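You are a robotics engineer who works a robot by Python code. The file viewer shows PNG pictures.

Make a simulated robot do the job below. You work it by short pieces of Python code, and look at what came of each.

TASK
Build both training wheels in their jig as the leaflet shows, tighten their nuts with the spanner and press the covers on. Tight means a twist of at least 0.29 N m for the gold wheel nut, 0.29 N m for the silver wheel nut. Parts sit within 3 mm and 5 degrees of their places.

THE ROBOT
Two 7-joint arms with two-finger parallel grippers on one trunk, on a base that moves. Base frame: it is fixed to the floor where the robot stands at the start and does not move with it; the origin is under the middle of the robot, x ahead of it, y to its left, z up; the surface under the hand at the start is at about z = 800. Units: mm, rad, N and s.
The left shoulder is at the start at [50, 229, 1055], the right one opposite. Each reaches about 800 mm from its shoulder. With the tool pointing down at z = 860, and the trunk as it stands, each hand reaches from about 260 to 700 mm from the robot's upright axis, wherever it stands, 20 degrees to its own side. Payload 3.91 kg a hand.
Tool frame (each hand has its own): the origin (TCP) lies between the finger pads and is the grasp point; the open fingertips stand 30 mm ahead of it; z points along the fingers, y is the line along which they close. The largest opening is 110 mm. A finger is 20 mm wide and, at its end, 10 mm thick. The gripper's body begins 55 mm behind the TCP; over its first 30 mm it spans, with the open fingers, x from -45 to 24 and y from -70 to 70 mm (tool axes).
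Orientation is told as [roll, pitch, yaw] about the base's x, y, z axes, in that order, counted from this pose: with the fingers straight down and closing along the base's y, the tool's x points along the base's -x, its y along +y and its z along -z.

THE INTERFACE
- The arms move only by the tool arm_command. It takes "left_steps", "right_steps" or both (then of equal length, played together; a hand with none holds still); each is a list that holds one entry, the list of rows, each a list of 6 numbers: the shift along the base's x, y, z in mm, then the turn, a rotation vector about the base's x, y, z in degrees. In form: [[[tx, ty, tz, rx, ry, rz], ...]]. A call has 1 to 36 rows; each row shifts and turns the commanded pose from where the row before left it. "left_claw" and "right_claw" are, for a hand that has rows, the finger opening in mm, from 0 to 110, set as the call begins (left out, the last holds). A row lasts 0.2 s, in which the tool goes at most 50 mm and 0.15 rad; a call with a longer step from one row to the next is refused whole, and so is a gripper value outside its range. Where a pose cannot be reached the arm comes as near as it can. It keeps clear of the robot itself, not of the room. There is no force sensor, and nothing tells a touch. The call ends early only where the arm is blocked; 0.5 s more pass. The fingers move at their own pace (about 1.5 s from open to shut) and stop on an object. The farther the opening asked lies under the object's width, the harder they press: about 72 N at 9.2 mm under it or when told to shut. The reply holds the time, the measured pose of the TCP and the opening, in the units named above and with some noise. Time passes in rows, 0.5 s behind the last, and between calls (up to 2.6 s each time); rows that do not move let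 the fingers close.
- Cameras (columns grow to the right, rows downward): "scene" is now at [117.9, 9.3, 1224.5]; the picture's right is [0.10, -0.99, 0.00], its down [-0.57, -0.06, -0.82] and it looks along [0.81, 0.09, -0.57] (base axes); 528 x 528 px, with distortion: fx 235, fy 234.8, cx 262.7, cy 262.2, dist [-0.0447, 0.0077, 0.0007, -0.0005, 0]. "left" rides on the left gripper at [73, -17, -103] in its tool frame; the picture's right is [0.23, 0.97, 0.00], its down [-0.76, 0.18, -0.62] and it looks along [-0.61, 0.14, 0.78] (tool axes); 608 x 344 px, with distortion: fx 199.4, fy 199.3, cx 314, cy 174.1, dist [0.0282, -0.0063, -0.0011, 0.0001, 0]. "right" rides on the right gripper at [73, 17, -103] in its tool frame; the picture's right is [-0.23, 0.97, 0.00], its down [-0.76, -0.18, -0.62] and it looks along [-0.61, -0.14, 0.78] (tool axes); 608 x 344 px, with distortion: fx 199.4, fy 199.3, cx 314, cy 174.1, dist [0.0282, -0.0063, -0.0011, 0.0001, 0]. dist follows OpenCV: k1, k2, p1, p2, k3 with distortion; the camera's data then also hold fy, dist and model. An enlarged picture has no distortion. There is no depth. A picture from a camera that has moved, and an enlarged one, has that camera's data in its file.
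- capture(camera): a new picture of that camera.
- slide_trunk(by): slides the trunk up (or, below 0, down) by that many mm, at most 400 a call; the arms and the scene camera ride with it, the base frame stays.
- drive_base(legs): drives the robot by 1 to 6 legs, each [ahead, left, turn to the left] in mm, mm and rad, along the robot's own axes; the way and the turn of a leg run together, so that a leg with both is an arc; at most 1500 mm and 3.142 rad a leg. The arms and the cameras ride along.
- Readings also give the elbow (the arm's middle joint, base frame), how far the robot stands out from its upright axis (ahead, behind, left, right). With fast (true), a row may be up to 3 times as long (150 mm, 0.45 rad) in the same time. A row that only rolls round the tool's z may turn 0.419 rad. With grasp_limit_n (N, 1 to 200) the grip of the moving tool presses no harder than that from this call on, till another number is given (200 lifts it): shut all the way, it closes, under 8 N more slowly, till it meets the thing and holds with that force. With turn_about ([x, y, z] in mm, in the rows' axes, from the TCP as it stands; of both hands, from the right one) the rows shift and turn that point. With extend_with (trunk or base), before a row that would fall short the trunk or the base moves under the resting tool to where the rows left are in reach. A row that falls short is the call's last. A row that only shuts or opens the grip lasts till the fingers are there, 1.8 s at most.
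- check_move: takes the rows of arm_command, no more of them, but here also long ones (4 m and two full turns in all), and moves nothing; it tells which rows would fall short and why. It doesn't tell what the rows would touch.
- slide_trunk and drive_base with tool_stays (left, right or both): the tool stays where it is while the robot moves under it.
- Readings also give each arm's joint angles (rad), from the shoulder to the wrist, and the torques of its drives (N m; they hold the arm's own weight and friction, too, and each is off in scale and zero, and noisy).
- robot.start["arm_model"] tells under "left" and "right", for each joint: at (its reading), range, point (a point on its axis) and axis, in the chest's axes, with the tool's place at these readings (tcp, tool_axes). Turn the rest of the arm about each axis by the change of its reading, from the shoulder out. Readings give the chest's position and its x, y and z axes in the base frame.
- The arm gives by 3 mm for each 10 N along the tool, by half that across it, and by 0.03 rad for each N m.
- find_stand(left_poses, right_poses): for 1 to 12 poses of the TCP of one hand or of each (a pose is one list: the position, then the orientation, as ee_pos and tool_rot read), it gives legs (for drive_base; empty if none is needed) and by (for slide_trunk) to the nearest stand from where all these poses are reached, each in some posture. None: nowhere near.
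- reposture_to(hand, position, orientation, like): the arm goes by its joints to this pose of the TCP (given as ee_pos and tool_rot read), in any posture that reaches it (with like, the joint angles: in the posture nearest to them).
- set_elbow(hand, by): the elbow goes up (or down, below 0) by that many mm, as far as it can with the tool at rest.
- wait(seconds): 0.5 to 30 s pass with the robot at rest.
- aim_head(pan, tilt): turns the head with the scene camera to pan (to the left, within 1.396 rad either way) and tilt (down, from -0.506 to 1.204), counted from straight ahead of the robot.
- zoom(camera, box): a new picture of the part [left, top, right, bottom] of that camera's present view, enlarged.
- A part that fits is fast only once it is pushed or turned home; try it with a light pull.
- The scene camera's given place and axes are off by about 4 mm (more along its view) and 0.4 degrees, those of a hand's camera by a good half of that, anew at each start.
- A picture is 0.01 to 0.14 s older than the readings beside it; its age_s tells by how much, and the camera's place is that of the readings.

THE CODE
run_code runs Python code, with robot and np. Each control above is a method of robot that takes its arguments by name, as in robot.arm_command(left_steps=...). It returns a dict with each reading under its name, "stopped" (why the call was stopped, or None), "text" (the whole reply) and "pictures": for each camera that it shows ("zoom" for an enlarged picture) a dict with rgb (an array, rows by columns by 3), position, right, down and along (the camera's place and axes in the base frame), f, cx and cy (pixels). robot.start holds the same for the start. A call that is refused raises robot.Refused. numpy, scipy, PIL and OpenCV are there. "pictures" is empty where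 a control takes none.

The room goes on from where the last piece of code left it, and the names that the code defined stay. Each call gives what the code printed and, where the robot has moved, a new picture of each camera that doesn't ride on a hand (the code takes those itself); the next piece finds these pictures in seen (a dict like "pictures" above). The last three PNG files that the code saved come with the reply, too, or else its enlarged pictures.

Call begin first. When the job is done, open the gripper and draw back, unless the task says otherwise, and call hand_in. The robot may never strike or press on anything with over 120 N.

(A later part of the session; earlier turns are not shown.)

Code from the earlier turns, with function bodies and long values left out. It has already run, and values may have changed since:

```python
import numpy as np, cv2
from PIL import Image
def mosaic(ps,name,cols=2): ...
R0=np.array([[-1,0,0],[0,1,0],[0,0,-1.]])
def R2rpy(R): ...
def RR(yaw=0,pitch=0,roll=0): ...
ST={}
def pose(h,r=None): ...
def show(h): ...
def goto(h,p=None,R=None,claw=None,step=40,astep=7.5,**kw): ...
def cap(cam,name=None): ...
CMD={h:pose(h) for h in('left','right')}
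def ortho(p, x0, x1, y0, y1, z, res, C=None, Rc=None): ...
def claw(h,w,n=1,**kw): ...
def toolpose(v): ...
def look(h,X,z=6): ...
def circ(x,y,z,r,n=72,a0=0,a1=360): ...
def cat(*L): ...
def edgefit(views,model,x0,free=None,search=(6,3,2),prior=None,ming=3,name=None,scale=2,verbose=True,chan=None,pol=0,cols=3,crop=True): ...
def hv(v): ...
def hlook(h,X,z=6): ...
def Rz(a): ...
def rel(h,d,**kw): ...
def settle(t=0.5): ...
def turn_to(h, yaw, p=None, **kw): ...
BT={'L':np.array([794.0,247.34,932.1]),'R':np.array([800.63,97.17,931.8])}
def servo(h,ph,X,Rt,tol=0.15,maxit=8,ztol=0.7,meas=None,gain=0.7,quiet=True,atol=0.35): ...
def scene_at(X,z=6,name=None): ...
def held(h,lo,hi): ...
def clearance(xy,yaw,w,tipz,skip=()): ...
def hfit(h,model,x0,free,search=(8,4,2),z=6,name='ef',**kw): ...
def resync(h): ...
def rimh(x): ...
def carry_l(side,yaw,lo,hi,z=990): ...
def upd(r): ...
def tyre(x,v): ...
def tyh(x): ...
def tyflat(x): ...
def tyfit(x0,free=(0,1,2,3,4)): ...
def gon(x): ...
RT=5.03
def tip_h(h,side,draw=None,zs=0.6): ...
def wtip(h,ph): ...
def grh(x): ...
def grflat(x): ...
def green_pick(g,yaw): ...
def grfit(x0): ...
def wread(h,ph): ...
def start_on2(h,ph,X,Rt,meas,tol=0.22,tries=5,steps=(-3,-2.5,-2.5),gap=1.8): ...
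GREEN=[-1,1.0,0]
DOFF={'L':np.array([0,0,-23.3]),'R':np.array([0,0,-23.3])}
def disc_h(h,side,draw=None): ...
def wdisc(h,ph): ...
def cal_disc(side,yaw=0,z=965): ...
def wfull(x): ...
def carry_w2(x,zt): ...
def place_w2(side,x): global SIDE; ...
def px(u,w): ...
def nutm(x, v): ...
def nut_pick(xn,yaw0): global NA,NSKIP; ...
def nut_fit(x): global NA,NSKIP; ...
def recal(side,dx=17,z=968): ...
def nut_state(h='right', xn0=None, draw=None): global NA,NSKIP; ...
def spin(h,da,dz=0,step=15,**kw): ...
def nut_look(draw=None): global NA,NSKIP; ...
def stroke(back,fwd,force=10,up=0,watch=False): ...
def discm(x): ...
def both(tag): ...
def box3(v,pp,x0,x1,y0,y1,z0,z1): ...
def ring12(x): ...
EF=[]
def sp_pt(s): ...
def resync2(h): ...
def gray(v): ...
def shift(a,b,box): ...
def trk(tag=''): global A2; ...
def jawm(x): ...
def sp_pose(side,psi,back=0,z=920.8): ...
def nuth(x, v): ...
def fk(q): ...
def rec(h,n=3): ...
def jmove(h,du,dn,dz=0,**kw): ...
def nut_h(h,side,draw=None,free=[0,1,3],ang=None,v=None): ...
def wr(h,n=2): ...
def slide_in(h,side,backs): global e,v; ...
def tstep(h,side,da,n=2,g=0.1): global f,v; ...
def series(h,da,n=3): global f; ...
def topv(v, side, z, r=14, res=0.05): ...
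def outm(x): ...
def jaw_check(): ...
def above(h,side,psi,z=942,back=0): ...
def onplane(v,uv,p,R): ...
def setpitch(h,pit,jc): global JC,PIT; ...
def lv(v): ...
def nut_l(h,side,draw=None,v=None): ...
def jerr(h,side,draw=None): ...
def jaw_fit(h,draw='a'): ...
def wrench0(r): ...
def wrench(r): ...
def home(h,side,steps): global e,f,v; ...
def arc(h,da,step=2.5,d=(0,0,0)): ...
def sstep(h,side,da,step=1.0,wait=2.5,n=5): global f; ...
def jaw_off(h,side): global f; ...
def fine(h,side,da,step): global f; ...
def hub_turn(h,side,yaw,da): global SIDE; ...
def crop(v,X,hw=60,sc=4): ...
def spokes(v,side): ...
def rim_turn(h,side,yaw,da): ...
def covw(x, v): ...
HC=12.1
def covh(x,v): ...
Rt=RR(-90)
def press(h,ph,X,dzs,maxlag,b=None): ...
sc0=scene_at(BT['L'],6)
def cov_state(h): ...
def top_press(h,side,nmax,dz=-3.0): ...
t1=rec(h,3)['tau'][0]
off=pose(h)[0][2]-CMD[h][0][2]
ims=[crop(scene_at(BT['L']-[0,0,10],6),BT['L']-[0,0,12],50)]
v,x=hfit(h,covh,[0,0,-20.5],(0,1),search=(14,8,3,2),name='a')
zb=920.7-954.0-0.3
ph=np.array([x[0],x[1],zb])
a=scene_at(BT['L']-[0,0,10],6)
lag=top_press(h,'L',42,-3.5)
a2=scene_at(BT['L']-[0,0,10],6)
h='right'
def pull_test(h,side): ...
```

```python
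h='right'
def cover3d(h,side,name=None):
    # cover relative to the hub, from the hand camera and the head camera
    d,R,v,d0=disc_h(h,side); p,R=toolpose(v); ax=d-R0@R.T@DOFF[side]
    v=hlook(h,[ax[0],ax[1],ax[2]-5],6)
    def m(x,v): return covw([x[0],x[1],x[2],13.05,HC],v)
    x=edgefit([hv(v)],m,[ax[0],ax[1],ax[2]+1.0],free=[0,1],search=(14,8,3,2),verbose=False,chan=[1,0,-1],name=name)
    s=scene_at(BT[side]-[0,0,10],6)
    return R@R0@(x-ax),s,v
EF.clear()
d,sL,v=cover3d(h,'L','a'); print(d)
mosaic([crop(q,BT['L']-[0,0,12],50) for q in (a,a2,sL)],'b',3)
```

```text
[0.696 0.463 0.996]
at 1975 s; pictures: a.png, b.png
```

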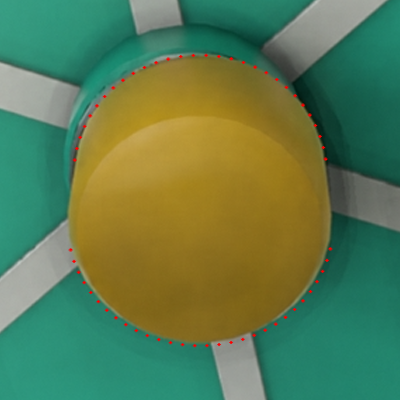

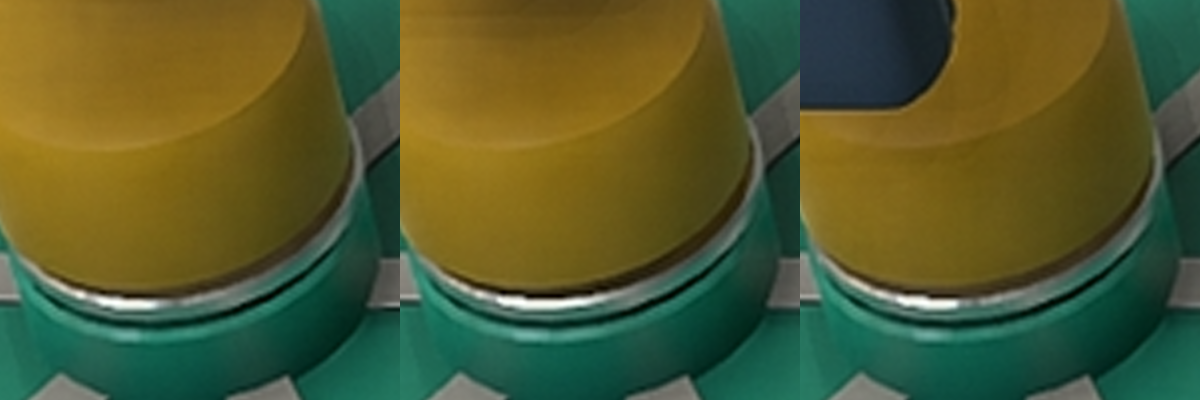

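```python
h='right'
def covpos(h,side):
    d,R,v,d0=disc_h(h,side); ax=d-R0@R.T@DOFF[side]
    v=hlook(h,[ax[0],ax[1],ax[2]-5],6)
    def m(x,v):
        C=v['P'][0]; a=np.degrees(np.arctan2(x[1]-C[1],x[0]-C[0]))
        return cat(circ(x[0],x[1],x[2]-0.5,13.05,24,a-55,a+55),circ(x[0],x[1],x[2]-HC+0.4,13.05,24,a+125,a+235))
    x=edgefit([hv(v)],m,[ax[0],ax[1],ax[2]+1.0],free=[0,1],search=(14,8,3,2),verbose=False,chan=[1,0,-1])
    return (R@R0@(x-ax))[:2].round(2),(R@R0@ax)[:2].round(2)
def nudge_test(h,side,order=(1,-1,1)):
    claw(h,40,grasp_limit_n=20); settle()
    cur,R,v=wdisc(h,[0,0,-30.3]); rel(h,np.array([*BT[side][:2],924.0])-cur,step=5); settle(); c0=CMD[h][0].copy(); ey=CMD[h][1]@R0@np.array([0,1.,0])
    print('start',covpos(h,side)[0])
    for s in order:
        goto(h,c0+s*3*ey,step=3); claw(h,0,grasp_limit_n=1); settle(2.0); w=ST[h+'_gripper_width']; p1=covpos(h,side)
        claw(h,40); settle(1.0); print('hand',s,'w',w,'pushed',p1[0],'after',covpos(h,side)[0],'axis',p1[1],ST[h+'_gripper_width'])
    goto(h,c0,step=3); claw(h,40,grasp_limit_n=20); rel(h,[0,0,22],step=6)
nudge_test(h,'L')
```

```text
start [0.57 0.58]
hand 1 w 27.5 pushed [0.71 0.38] after [0.6  0.36] axis [-1.85 -0.45] 40.5
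hand -1 w 25.5 pushed [-1.26  0.72] after [-0.2   0.82] axis [ 1.75 -0.45] 39.6
hand 1 w 26.9 pushed [0.53 0.32] after [0.47 0.25] axis [-1.34 -0.63] 40.0
at 2007 s; pictures: scene, 3678_zoom.png, 3681_zoom.png, 3682_zoom.png
```

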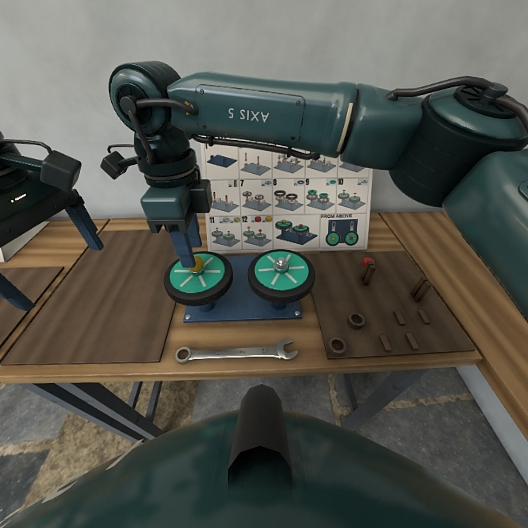

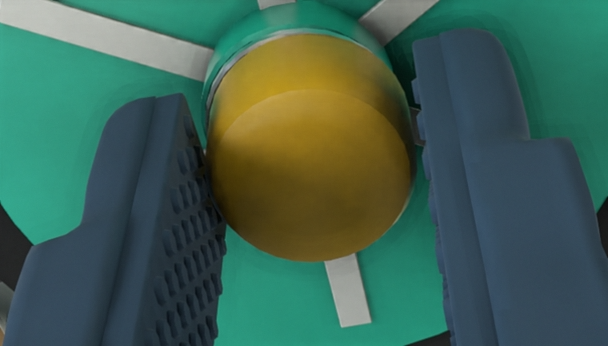

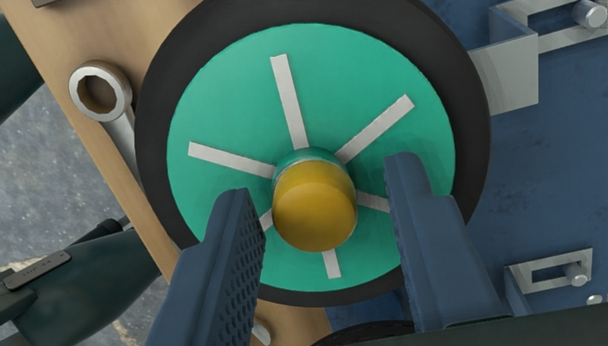

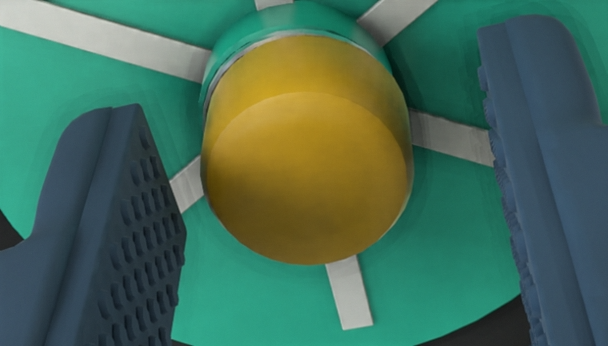

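```python
h='right'
print(pose(h)[0]); print('before',covpos(h,'L')[0]); s0=scene_at(BT['L']-[0,0,10],6)
claw(h,0,grasp_limit_n=20); settle()
lag=top_press(h,'L',52,-3.0); settle(1.5)
rel(h,[0,0,lag+10],step=4); settle()
claw(h,40); settle(); print('after',covpos(h,'L')[0]); s1=scene_at(BT['L']-[0,0,10],6)
mosaic([crop(q,BT['L']-[0,0,12],50) for q in (s0,s1)],'b',3)
```

```text
[793.1 247.8 976.7]
before [0.44 0.17]
tips [ -0.122  -0.393 937.534]
tips [ -0.29  -0.16 934.52] ee 964.9 lag 0.6 F 1
tips [ -0.32  -0.13 933.66] ee 964.6 lag 3.3 F 7
tips [ -0.53  -0.09 933.74] ee 964.5 lag 6.2 F 14
tips [ -0.51  -0.11 933.68] ee 964.5 lag 9.2 F 18
tips [ -0.48  -0.08 933.63] ee 964.4 lag 12.1 F 25
tips [ -0.52  -0.03 933.64] ee 965.3 lag 16.0 F 30
tips [ -0.53  -0.02 933.61] ee 965.3 lag 19.0 F 36
tips [ -0.54  -0.07 933.5 ] ee 965.2 lag 21.9 F 43
tips [ -0.55  -0.08 933.44] ee 965.2 lag 24.9 F 49
after [-0.39  0.31]
at 2021 s; pictures: scene, b.png
```

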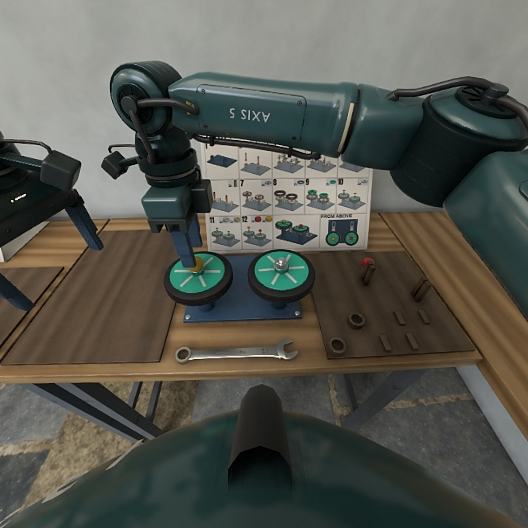

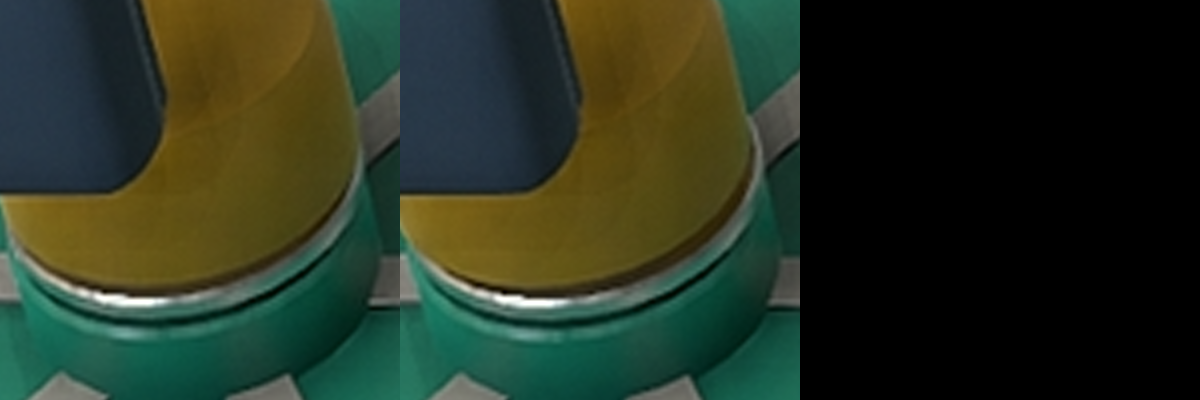

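```python
h='right'
def soft_nudge(h,side,s,depths=(0.2,0.5,0.8)):
    claw(h,40,grasp_limit_n=20); settle()
    cur,R,v=wdisc(h,[0,0,-30.3]); ey=R@R0@np.array([0,1.,0]); rel(h,np.array([*BT[side][:2],924.0])+s*3*ey-cur,step=5); settle()
    c,ax=covpos(h,side); offs=-(c+ax)@ey[:2]*s; print('start',c,'hand offset',round(offs,2)); tb=rec(h,4)['tau']
    for dpt in depths:
        w=2*(12.85+offs-dpt); claw(h,w); settle(); r=rec(h,3); F=np.linalg.norm((r['tau']-tb)[4:6])/0.215; p1=covpos(h,side)[0]; w1=ST[h+'_gripper_width']
        claw(h,40); settle(); print('depth',dpt,'w',round(w,1),w1,'F',round(F,1),'pushed',p1,'after',covpos(h,side)[0])
        if F>1.5: break
    rel(h,[0,0,22],step=6)
soft_nudge(h,'L',1)
s2=scene_at(BT['L']-[0,0,10],6)
mosaic([crop(q,BT['L']-[0,0,12],50) for q in (s0,s1,s2)],'b',3)
```

```text
start [-0.42  0.29] hand offset 3.01
depth 0.2 w 31.3 31.0 F 1.1 pushed [-0.37  0.31] after [-0.38  0.3 ]
depth 0.5 w 30.7 31.2 F 2.4 pushed [-0.31  0.31] after [-0.33  0.31]
at 2033 s; pictures: scene, b.png
```

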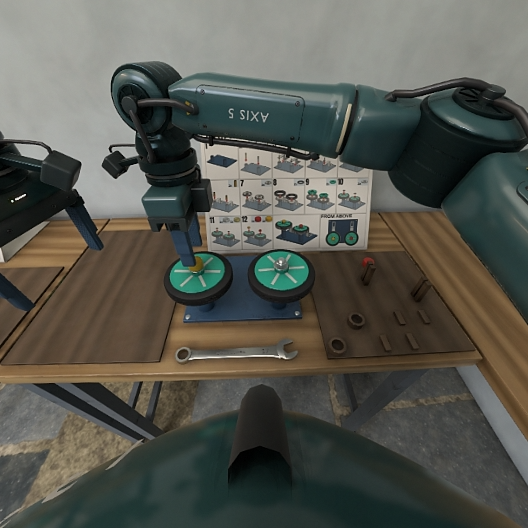

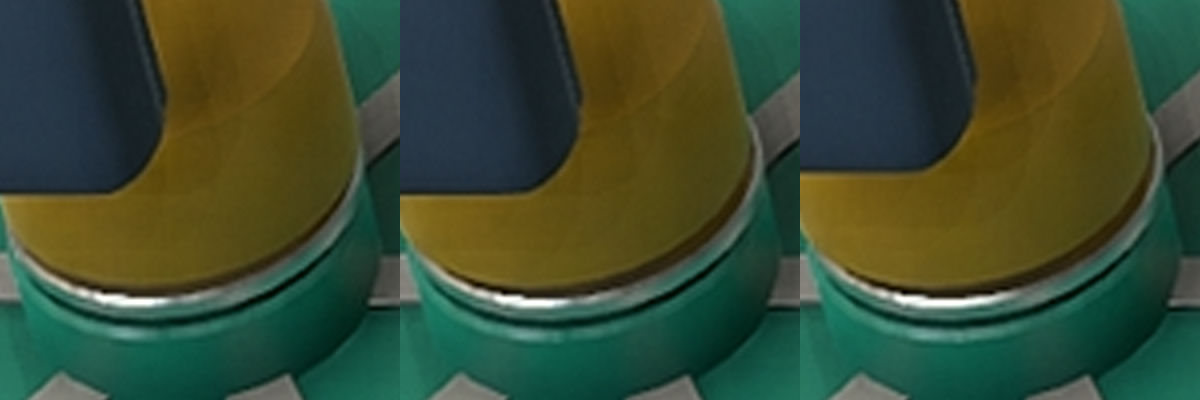

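```python
h='right'
goto(h,[*CMD[h][0][:2],1005],step=15); resync(h)
print([(yw,clearance((918.8,-127),yw,38,807,skip=['rcap'])) for yw in (-90,-75,-60,-45)])
turn_to(h,-70,[840,0,1005],claw=38,grasp_limit_n=20); turn_to(h,-60,[918.8,-127,1000]); resync(h)
goto(h,[918.8,-127,915],RR(-60),step=15); settle(); show(h)
va=look(h,np.array([918.8,-127,815.]),3); Image.fromarray(va['rgb']).resize((1216,688),Image.BICUBIC).save('b.png')
s=scene_at(np.array([918,-127,880.]),3,'a')
```

```text
resync [1.241 0.909 1.2  ] [-0.06  0.34  0.05]
[(-90, (14.4, 'st2')), (-75, (22.4, 'st2')), (-60, (31.0, 'st2')), (-45, (36.7, 'st2'))]
  resync [-0.7 -1.4 -2. ] [-0.11  0.07  0.07]
right [ 918.5 -127.2  916.8] [ -0.286  -0.172 -59.931] w 42.4 q [ 1.65  0.75 -1.52  1.42 -1.53  1.68 -1.43] t 2041.9
at 2042 s; pictures: scene, b.png, a.png
```

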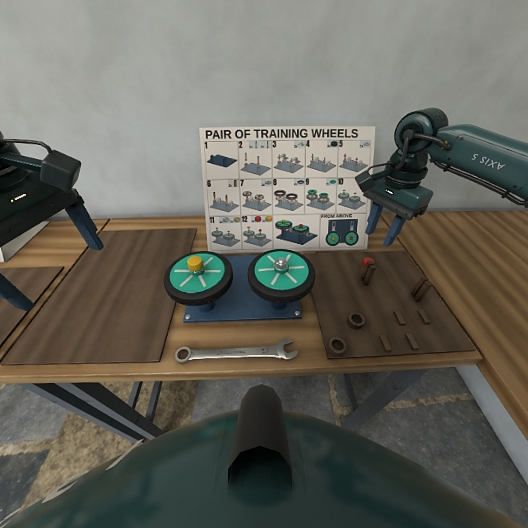

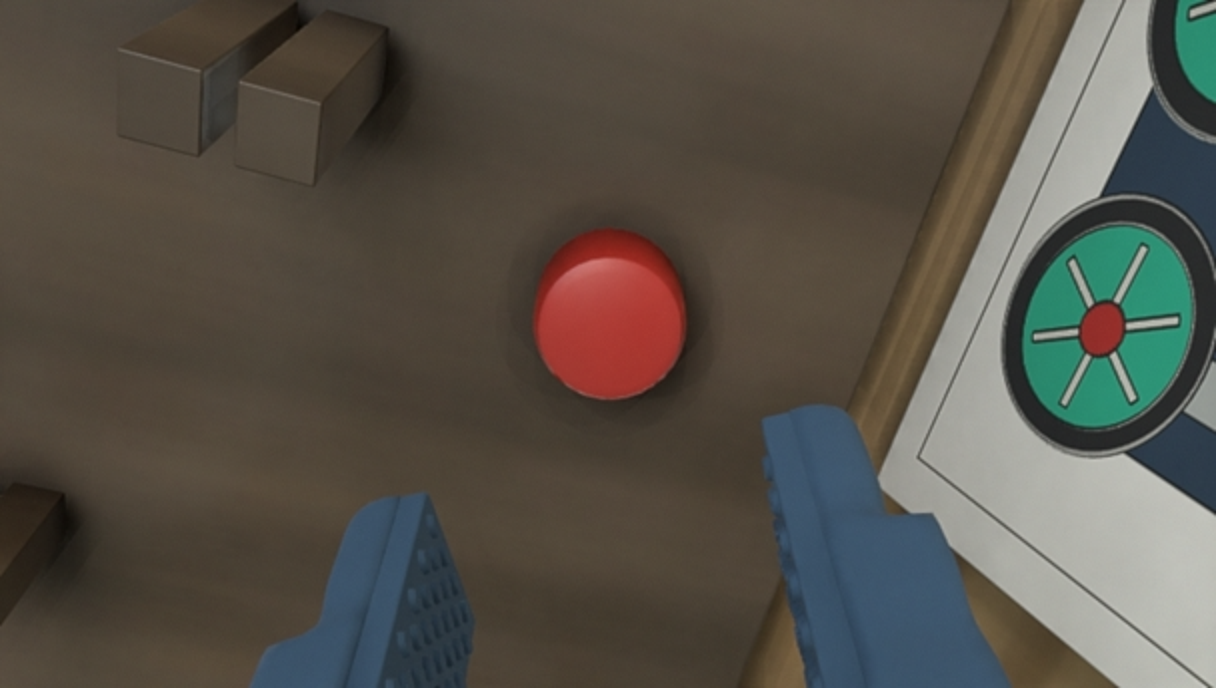

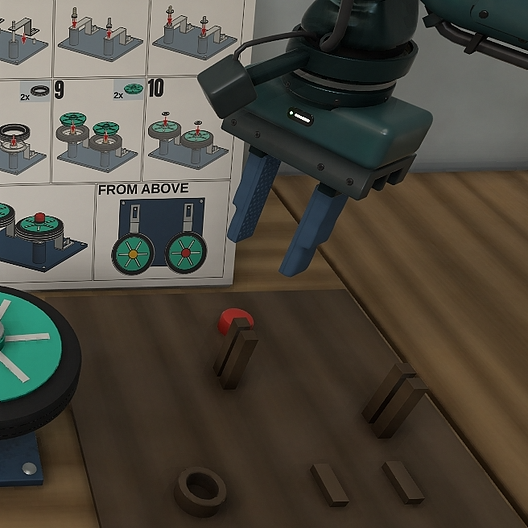

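```python
h='right'
claw(h,38)
goto(h,[918.8,-127,864],step=8); settle()
p,R=pose(h); x0=R0@R.T@(np.array([918.8,-127,805+HC])-p)
EF.clear(); v,x=hfit(h,covh,x0,(0,1),search=(20,10,5,2),name='a',z=5); p,R=toolpose(v); assert np.linalg.norm(x[:2])<5
rel(h,Rz(-60)@[x[0],x[1],0]+[0,0,843-p[2]],step=5); settle()
v,x=hfit(h,covh,[0,0,805+HC-pose(h)[0][2]],(0,1),search=(14,6,3,2),name='a'); print(pose(h)[0]); assert np.linalg.norm(x[:2])<3
rel(h,Rz(-60)@[x[0]*0.7,x[1]*0.7,0]+[0,0,836.8-pose(h)[0][2]],step=3); settle(); zg=pose(h)[0][2]; print(pose(h)[0])
claw(h,0,grasp_limit_n=20); settle(); show(h)
v,CX=hfit(h,covh,[0,0,805+HC-zg],(0,1),search=(12,6,3,2),name='a')
rel(h,[0,0,20],step=6); goto(h,[*CMD[h][0][:2],1005],step=15); held(h,24,27)
turn_to(h,-75,[860,-15,1005]); turn_to(h,-90,[*BT['R'][:2],1005]); resync(h); goto(h,[*BT['R'][:2],1005],RR(-90)); held(h,24,27); settle()
SIDE='R'
v,x=hfit(h,covh,CX,(0,1),search=(6,3,2),name='a')
t,R,v,x0=tip_h(h,'R','a'); print(t,x0)
d,R,v,d0=disc_h(h,'R'); print(d,d0,R@R0@(d-t),DOFF['R'])
```

```text
fit [  0.326  -0.478 -48.705] n 60 med px 0.19 inl 0.98
fit [  0.064   0.097 -26.2  ] n 60 med px 0.32 inl 0.82
[ 918.7 -126.   843.3]
[ 918.9 -126.9  835.6]
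right [ 918.9 -127.   835.7] [ -0.286  -0.172 -59.931] w 24.9 q [ 1.51  0.76 -1.58  1.43 -1.61  1.52 -1.42] t 2049.6
fit [  0.146  -0.033 -18.5  ] n 55 med px 0.39 inl 0.76
  resync [0.263 0.958 2.6  ] [ 0.46 -0.11  0.16]
fit [  0.146  -0.081 -18.5  ] n 55 med px 0.4 inl 0.82
fit [ -2.595  -1.249 -71.433  87.389   5.03 ] n 56 med px 0.12 inl 0.93
[ -2.595  -1.249 -71.433] [  0.166   0.287 -73.248]
[ -1.443  -1.881 -93.047] [  1.349  -0.042 -93.829] [ -0.596  -1.001 -21.622] [ -0.295  -1.038 -20.59 ]
at 2058 s; pictures: scene, a.png
```

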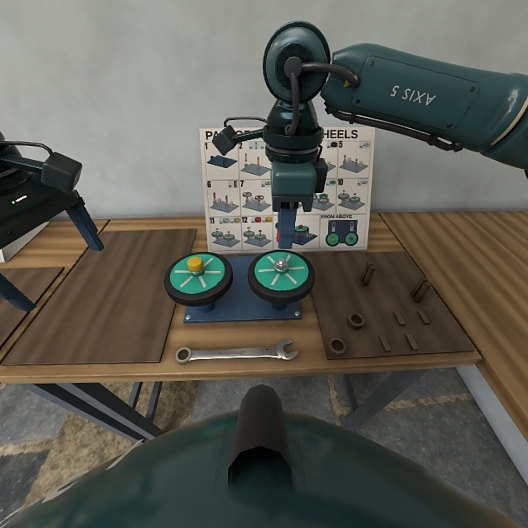

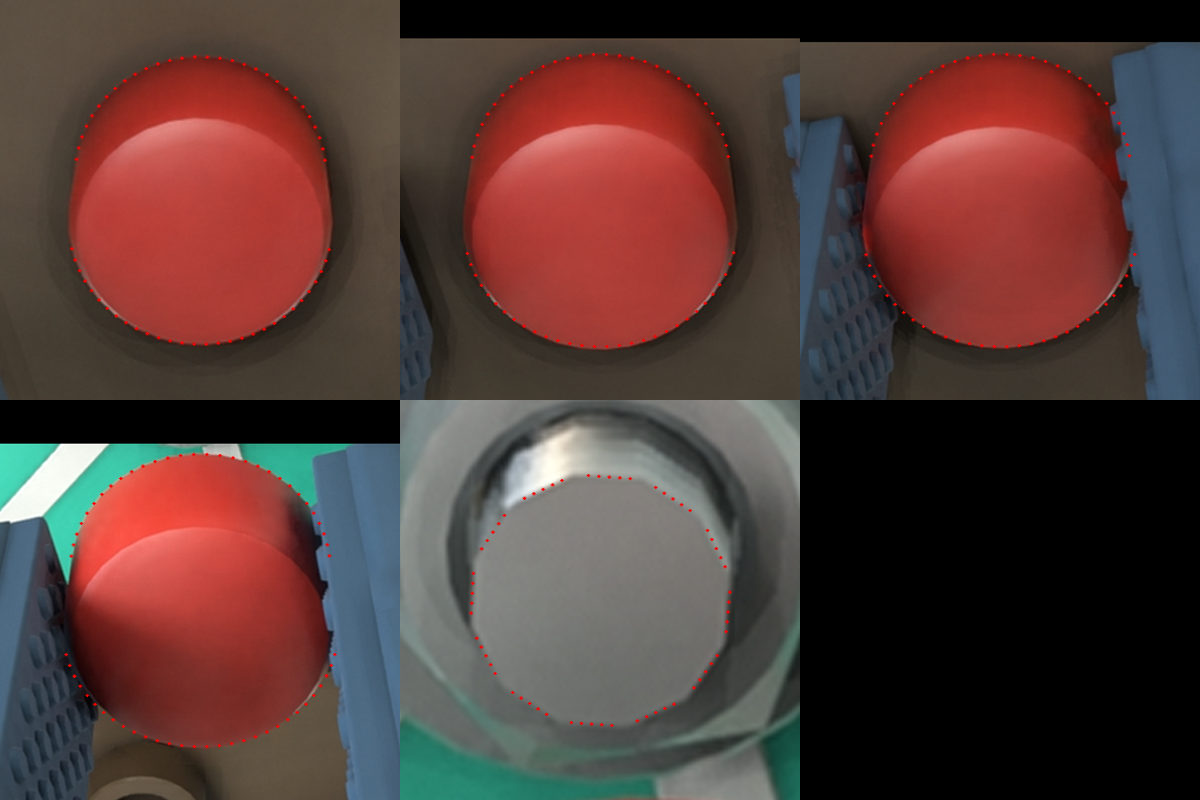

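```python
h='right'
def tipw(h,side):
    t,R,v,x0=tip_h(h,side); p,R=toolpose(v); return p+R@R0@t-BT[side], np.degrees(R2rpy(R)).round(2)
for yw in (-90,-135,-45):
    turn_to(h,yw,[*BT['R'][:2],1006]); settle(); print(yw,*tipw(h,'R')); held(h,24,27)
turn_to(h,-90,[830,-40,1010]); settle()
v=scene_at(np.array([790,172,870.]),2.6,'b')
im,uv=ortho(v,720,880,20,320,909,0.3,*v['P']); Image.fromarray(im).save('a.png')
def gm(x): return circ(x[0],x[1],909,48,120)
EF.clear()
cL=edgefit([v],gm,[*BT['L'][:2]],search=(10,6,3,2),chan=GREEN); cR=edgefit([v],gm,[*BT['R'][:2]],search=(10,6,3,2),chan=GREEN)
print(cL-BT['L'][:2],cR-BT['R'][:2],np.linalg.norm(cL-cR))
```

```text
-90 [-1.594  2.762  1.758] [  0.09   0.41 -89.79]
-135 [-3.609  1.879  0.005] [  -0.01   -0.15 -134.84]
-45 [-1.175  2.311  0.059] [ -0.02   0.01 -45.05]
fit [793.685 249.428] n 85 med px 0.31 inl 0.65
fit [800.144  98.004] n 80 med px 0.25 inl 0.78
[-0.586  1.997] [-0.893  0.662] 151.5616158590592
at 2066 s; pictures: scene, b.png, a.png
```

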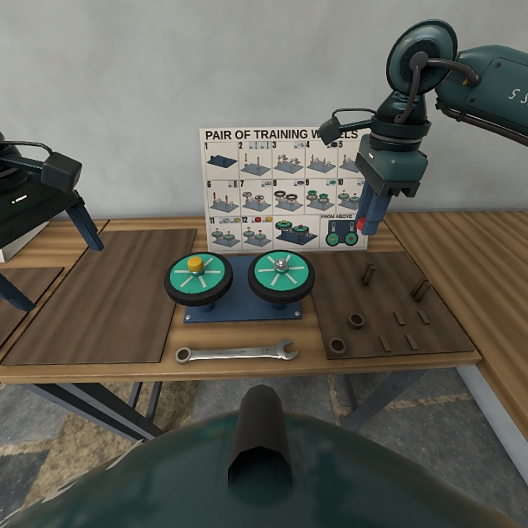

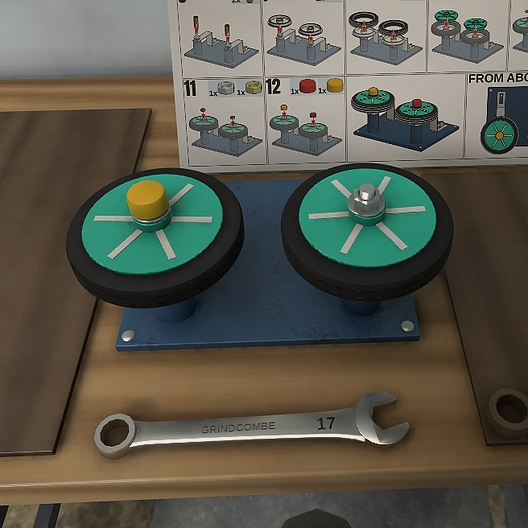

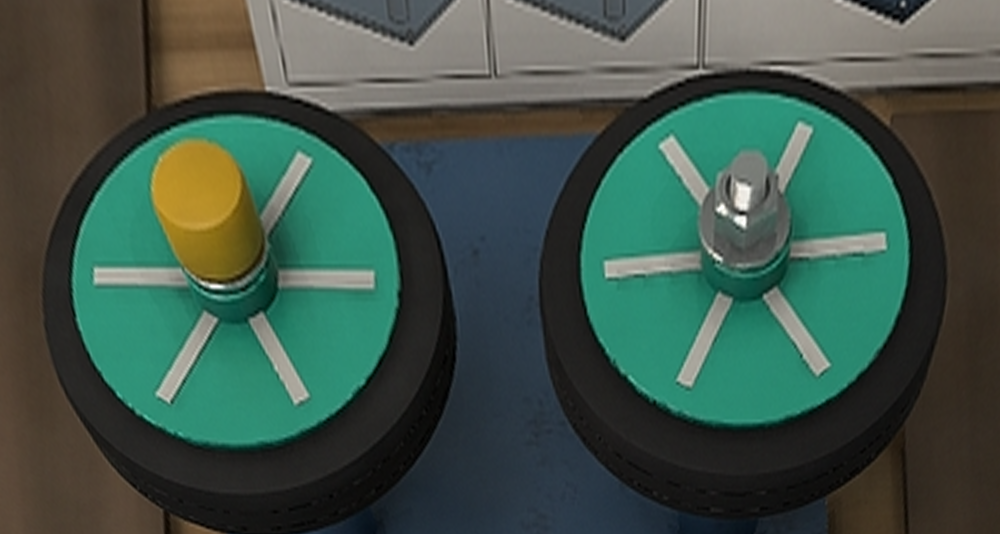

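```python
h='right'
turn_to(h,-90,[*BT['R'][:2],1006]); resync(h); goto(h,[BT['R'][0]-1.5,BT['R'][1]+2,1006],RR(-90)); settle(); held(h,24,27)
DOFF['R']=np.array([-0.6,-1.0,-21.2])
d,R,v,d0=disc_h(h,'R'); zt=d[2]+21.2
v=hlook(h,[d[0]-1,d[1]+0.6,zt]); yaw=-90
EF.clear(); t=edgefit([hv(v)],gon,[d[0]-1,d[1]+0.6,zt,87.4,RT],free=[0,1,3],search=(12,6,3,2),name='a')[:3]
DOFF['R']=R@R0@(d-t); print(DOFF['R'])
v,x=hfit(h,covh,CX,(0,1),search=(6,3,2),name='a')
ph=np.array([x[0],x[1],CX[2]-HC]); Rt=RR(-90); X=np.array([*BT['R'][:2],928.0])
goto(h,[*CMD[h][0][:2],975],step=8)
servo(h,ph,X+[0,0,7],Rt,tol=0.4,ztol=1.0,meas=wdisc)
servo(h,ph,X+[0,0,1.8],Rt,tol=0.25,ztol=0.8,maxit=10,meas=wdisc)
b=press(h,ph,X,[-2,-2,-2,-2,-1.5,-1.5,-1.5],2.0)
sc=scene_at(BT['R'],6,'c')
```

```text
resync [ 0.763 -0.142 -1.7  ] [-0.06 -0.    0.27]
fit [ -0.391   0.48  -75.143  87.584   5.03 ] n 54 med px 0.15 inl 0.94
[ -0.62  -0.81 -21.2 ]
fit [  0.137  -0.077 -18.5  ] n 55 med px 0.44 inl 0.8
  it 3 err [-0.101  0.044 -0.227] ang [ 0.08 -0.01 -0.28] [-2.3 -1.2 -0.4]
  it 4 err [-0.17   0.176  0.607] ang [ 0.03 -0.02 -0.33] [-2.  -1.8  0.9]
xy [-0.69 -0.11] bottom z 927.8 ee 958.2 lag 0.7 in hand [ 0.11 -0.04] tau [14.3  0.8  6.4 -1. ] 24.9
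xy [-0.32 -0.01] bottom z 926.4 ee 957.4 lag 1.2 in hand [ 0.11 -0.06] tau [14.2  1.4  6.6 -0.6] 24.9
xy [-0.3   0.17] bottom z 924.4 ee 954.6 lag 1.2 in hand [ 0.11 -0.04] tau [14.7  1.6  6.8 -0.5] 24.9
xy [-0.37  0.22] bottom z 922.1 ee 952.5 lag 0.9 in hand [-0.63  0.27] tau [14.4  1.5  6.8 -0.3] 24.9
xy [-0.34  0.18] bottom z 921.2 ee 950.9 lag 1.5 in hand [-0.33  0.23] tau [14.4  1.6  6.7 -0.5] 24.9
xy [-0.4   0.24] bottom z 919.8 ee 951.7 lag 1.6 in hand [ 0.1  -0.08] tau [13.6  1.2  6.4 -0.3] 24.9
xy [-0.33  0.23] bottom z 919.9 ee 951.7 lag 3.3 in hand [ 0.16 -0.06] tau [11.7  0.3  4.8  0.1] 24.9
at 2077 s; pictures: scene, a.png, c.png
```

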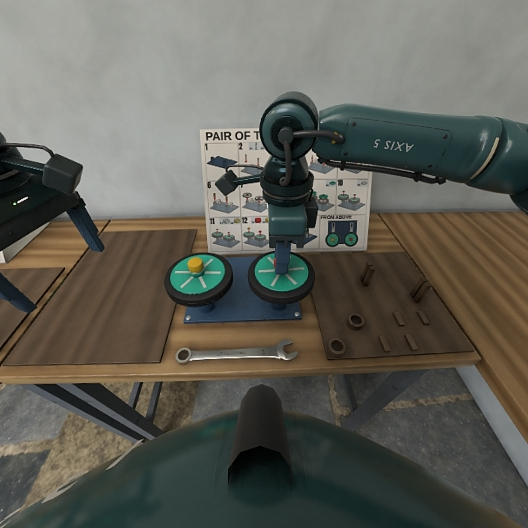

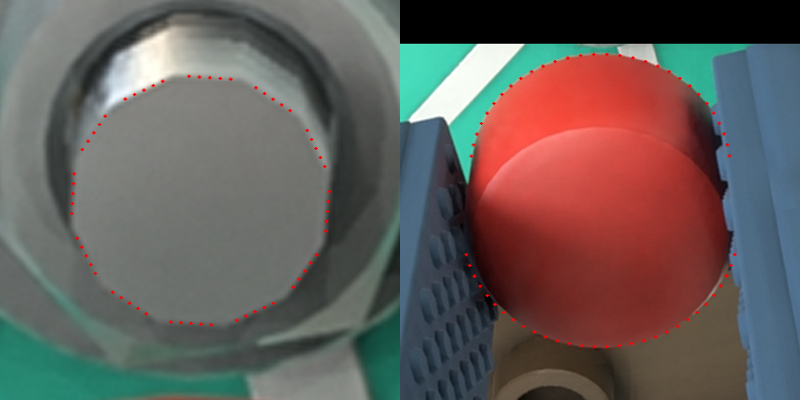

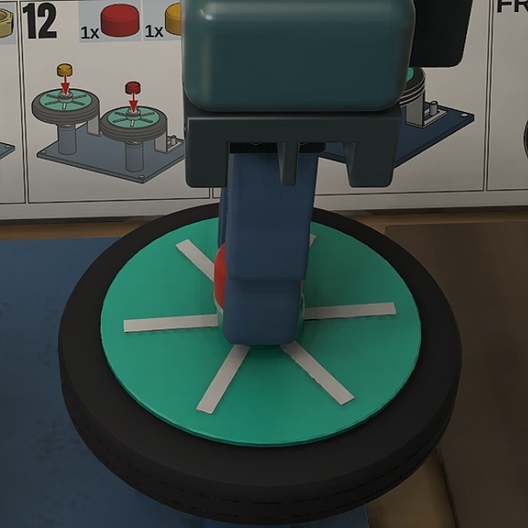

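```python
h='right'
rel(h,[0,0,1.0],step=2); claw(h,38); settle(); rel(h,[0,0,30],step=6)
print('before',covpos(h,'R')[0]); s0=scene_at(BT['R']-[0,0,10],6)
claw(h,0,grasp_limit_n=20); settle()
lag=top_press(h,'R',50,-3.0); settle(1.5)
rel(h,[0,0,lag+18],step=4); settle()
s1=scene_at(BT['R']-[0,0,10],6)
claw(h,40); settle(); print('after',covpos(h,'R')[0])
mosaic([crop(q,BT['R']-[0,0,12],65) for q in (s0,s1)],'b',2)
```

```text
before [ 0.13 -0.07]
tips [ -0.415  -0.059 936.972]
tips [ -0.42   0.09 936.29] ee 966.1 lag -0.1 F 3
tips [ -0.45   0.04 934.82] ee 966.0 lag 2.8 F 10
tips [ -0.45  -0.03 934.61] ee 965.8 lag 5.6 F 15
tips [ -0.44  -0.05 934.56] ee 965.7 lag 8.5 F 20
tips [ -0.42  -0.05 934.46] ee 965.6 lag 11.4 F 28
tips [ -0.41  -0.05 934.4 ] ee 965.6 lag 14.4 F 32
tips [ -0.42   0.01 934.37] ee 965.6 lag 17.4 F 39
tips [ -0.39  -0.02 934.34] ee 964.6 lag 19.4 F 45
tips [ -0.39  -0.03 934.28] ee 964.5 lag 22.3 F 53
after [ 0.23 -0.15]
at 2095 s; pictures: scene, b.png
```

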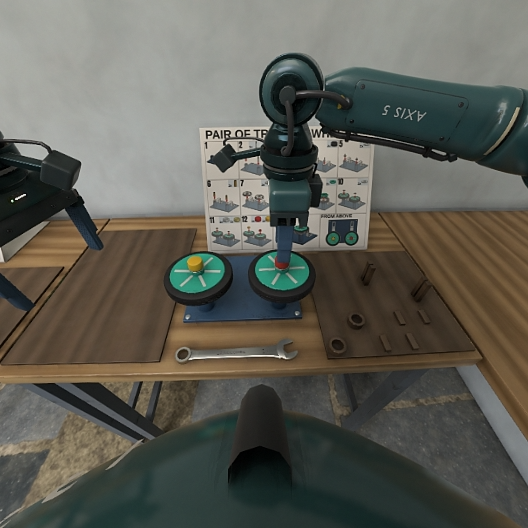

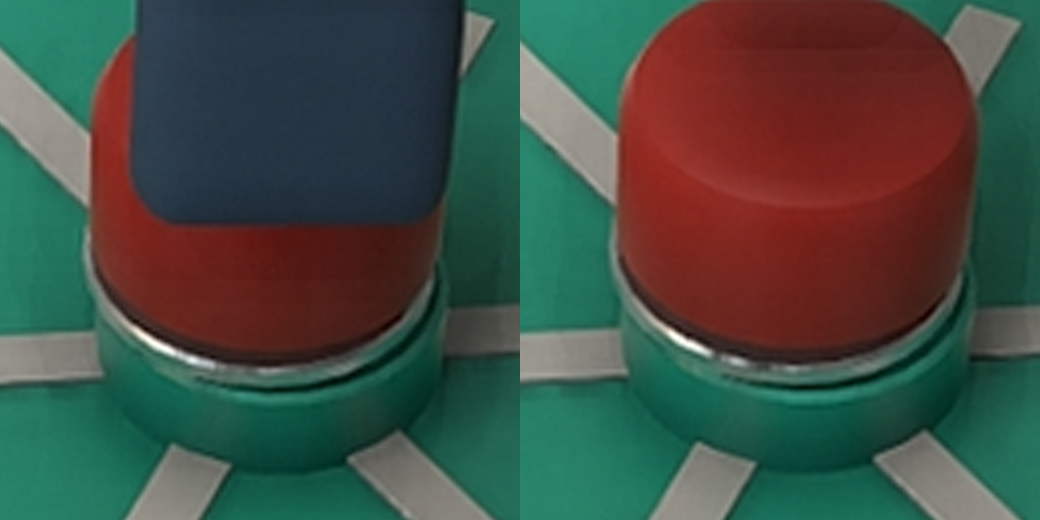

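```python
h='right'
soft_nudge(h,'R',1,(0.1,0.35,0.6))
soft_nudge(h,'R',-1,(0.1,0.35,0.6))
```

```text
start [ 0.18 -0.14] hand offset 3.83
depth 0.1 w 33.2 34.2 F 0.0 pushed [ 0.18 -0.13] after [ 0.17 -0.14]
depth 0.35 w 32.7 37.1 F 0.1 pushed [ 0.18 -0.14] after [ 0.18 -0.14]
depth 0.6 w 32.2 32.8 F 0.7 pushed [ 0.26 -0.11] after [ 0.24 -0.12]
start [ 0.21 -0.12] hand offset 2.77
depth 0.1 w 31.0 31.5 F 0.1 pushed [ 0.23 -0.13] after [ 0.21 -0.13]
depth 0.35 w 30.5 31.1 F 0.7 pushed [ 0.17 -0.17] after [ 0.18 -0.1 ]
depth 0.6 w 30.0 30.8 F 0.3 pushed [ 0.19 -0.13] after [ 0.17 -0.14]
at 2125 s; pictures: scene, 3987_zoom.png, 3990_zoom.png, 3991_zoom.png
```

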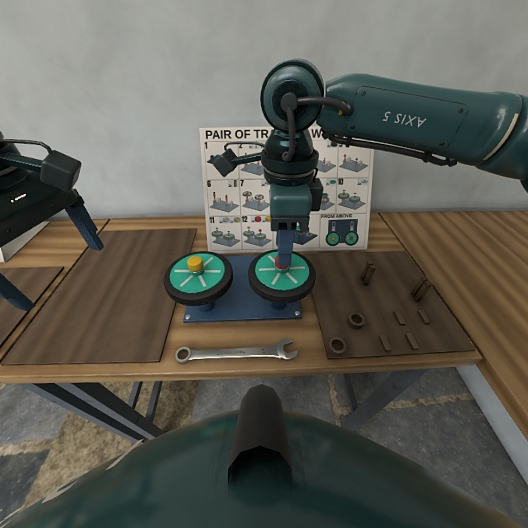

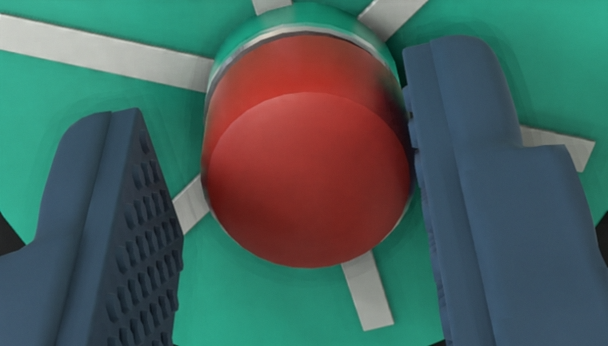

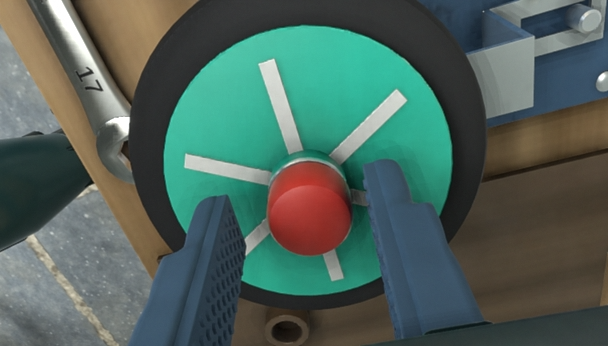

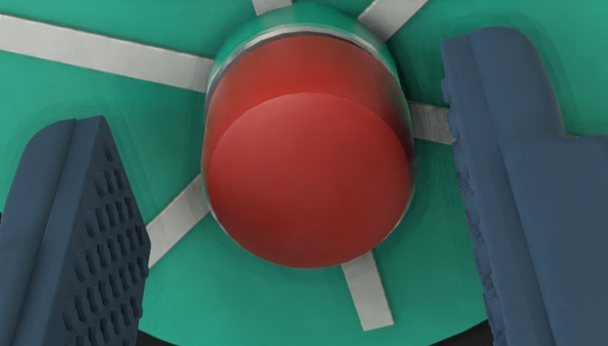

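```python
h='right'
soft_nudge(h,'R',-1,(0.75,0.95,1.15,1.35))
s2=scene_at(BT['R']-[0,0,10],6)
mosaic([crop(q,BT['R']-[0,0,12],65) for q in (s1,s2)],'b',2)
```

```text
start [ 0.21 -0.19] hand offset 2.88
depth 0.75 w 30.0 31.1 F 0.8 pushed [ 0.23 -0.18] after [ 0.23 -0.19]
depth 0.95 w 29.6 30.9 F 0.0 pushed [ 0.23 -0.18] after [ 0.22 -0.18]
depth 1.15 w 29.2 30.8 F 0.0 pushed [ 0.23 -0.18] after [ 0.22 -0.18]
depth 1.35 w 28.8 31.0 F 0.1 pushed [ 0.23 -0.18] after [ 0.22 -0.17]
at 2144 s; pictures: scene, b.png
```

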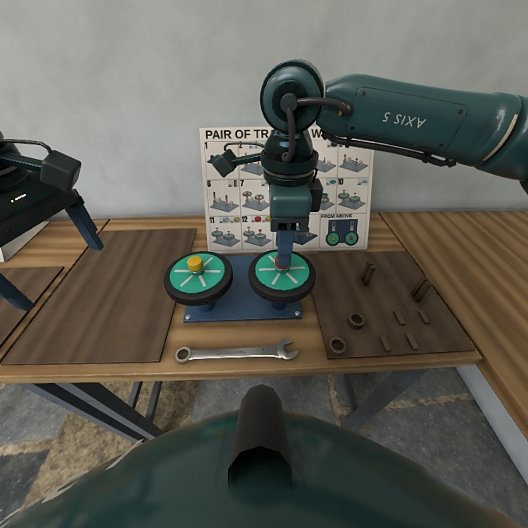

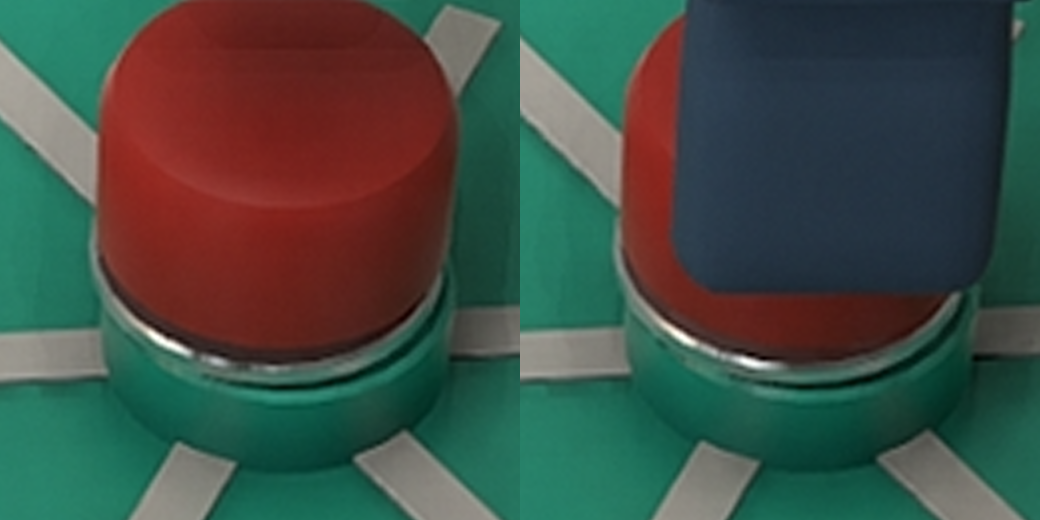

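```python
h='right'
print(pose(h)[0])
for w in (30.0,28.8):
    claw(h,40); settle(); a=ST[h+'_gripper_width']; claw(h,w); b1=ST[h+'_gripper_width']; settle(); b2=ST[h+'_gripper_width']; settle(1); print(a,w,b1,b2,ST[h+'_gripper_width'])
claw(h,40); settle()
```

```text
[795.9  98.5 978. ]
39.8 30.0 31.0 34.3 34.3
40.0 28.8 29.6 29.6 29.6
at 2152 s; pictures: scene
```

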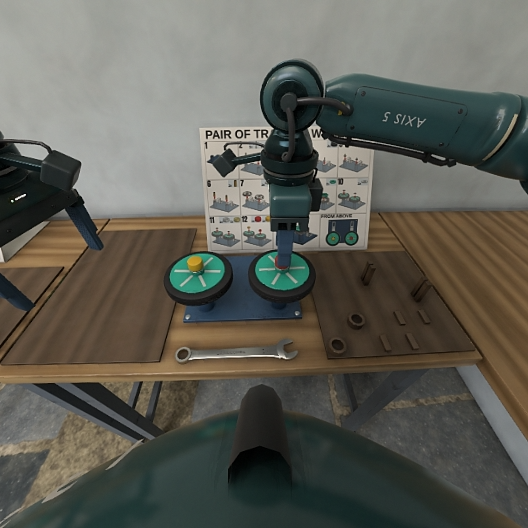

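```python
h='right'
def lean(h,side,s):
    claw(h,34,grasp_limit_n=20); settle(1); w=ST[h+'_gripper_width']; assert w>31
    cur,R,v=wdisc(h,[0,0,-30.3]); ey=R@R0@np.array([0,1.,0]); gap=w/2-13
    rel(h,np.array([*BT[side][:2],924.0])-cur,step=5); settle(); c,ax=covpos(h,side); offs=-(c+ax)@ey[:2]*s
    rel(h,s*ey*(gap-1.0-offs),step=2); settle(); tb=rec(h,4)['tau']; c0,ax=covpos(h,side); print('start',c0,'gap',round(gap+(c0+ax)@ey[:2]*s,2))
    for k in range(10):
        rel(h,s*ey*0.3); r=rec(h,3); F=np.linalg.norm((r['tau']-tb)[4:6])/0.215; c,ax=covpos(h,side)
        print('F',round(F,1),'cover',c,'gap',round(gap+(c+ax)@ey[:2]*s,2),ST[h+'_gripper_width'])
        if F>1.5: break
    rel(h,-s*ey*3,step=2); settle(); print('after',covpos(h,side)[0]); claw(h,42); rel(h,[0,0,22],step=6)
lean(h,'R',-1)
```

```text
start [ 0.22 -0.14] gap 0.52
F 0.2 cover [ 0.21 -0.13] gap 0.53 34.9
F 0.1 cover [ 0.2  -0.13] gap 0.54 34.9
F 0.8 cover [ 0.25 -0.12] gap -0.24 34.8
F 1.0 cover [ 0.24 -0.13] gap -0.24 35.4
F 1.1 cover [ 0.25 -0.13] gap -0.24 34.8
F 1.8 cover [ 0.01 -0.12] gap -0.34 35.0
after [ 0.18 -0.17]
at 2169 s; pictures: scene, 4104_zoom.png, 4107_zoom.png, 4108_zoom.png
```

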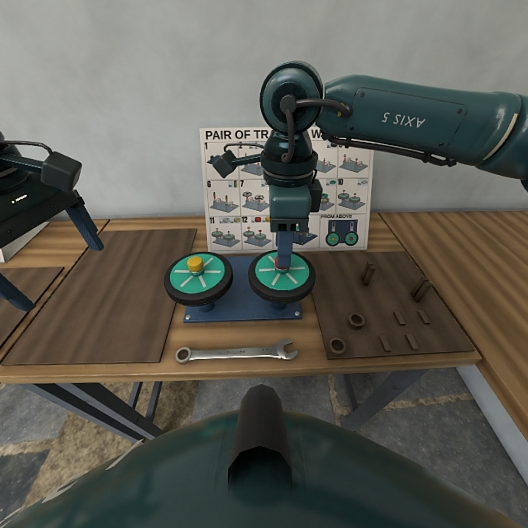

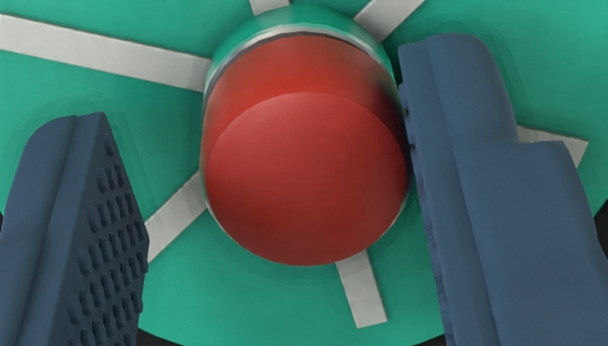

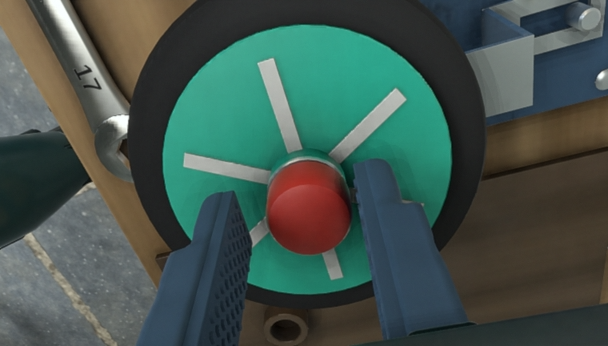

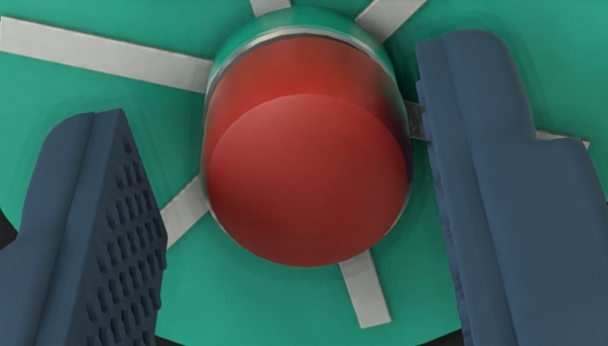

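```python
h='right'
goto(h,[*CMD[h][0][:2],1030],step=15); claw(h,110,grasp_limit_n=200); resync(h)
turn_to(h,-160,[800,160,1050]); settle()
p1=cap('right')
vA=look(h,np.array([860,172,840.]),1.6)
turn_to(h,-90,[800,-30,1030]); settle()
Image.fromarray(p1['rgb']).resize((1216,688),Image.BICUBIC).save('a.png')
Image.fromarray(vA['rgb']).resize((1216,688),Image.BICUBIC).save('b.png')
im,uv=ortho(vA,830,960,40,310,812,0.25,*vA['P']); Image.fromarray(im).save('c.png')
```

```text
resync [-0.99  -0.491  2.3  ] [-0.17  0.17  0.39]
at 2177 s; pictures: scene, a.png, b.png, c.png
```

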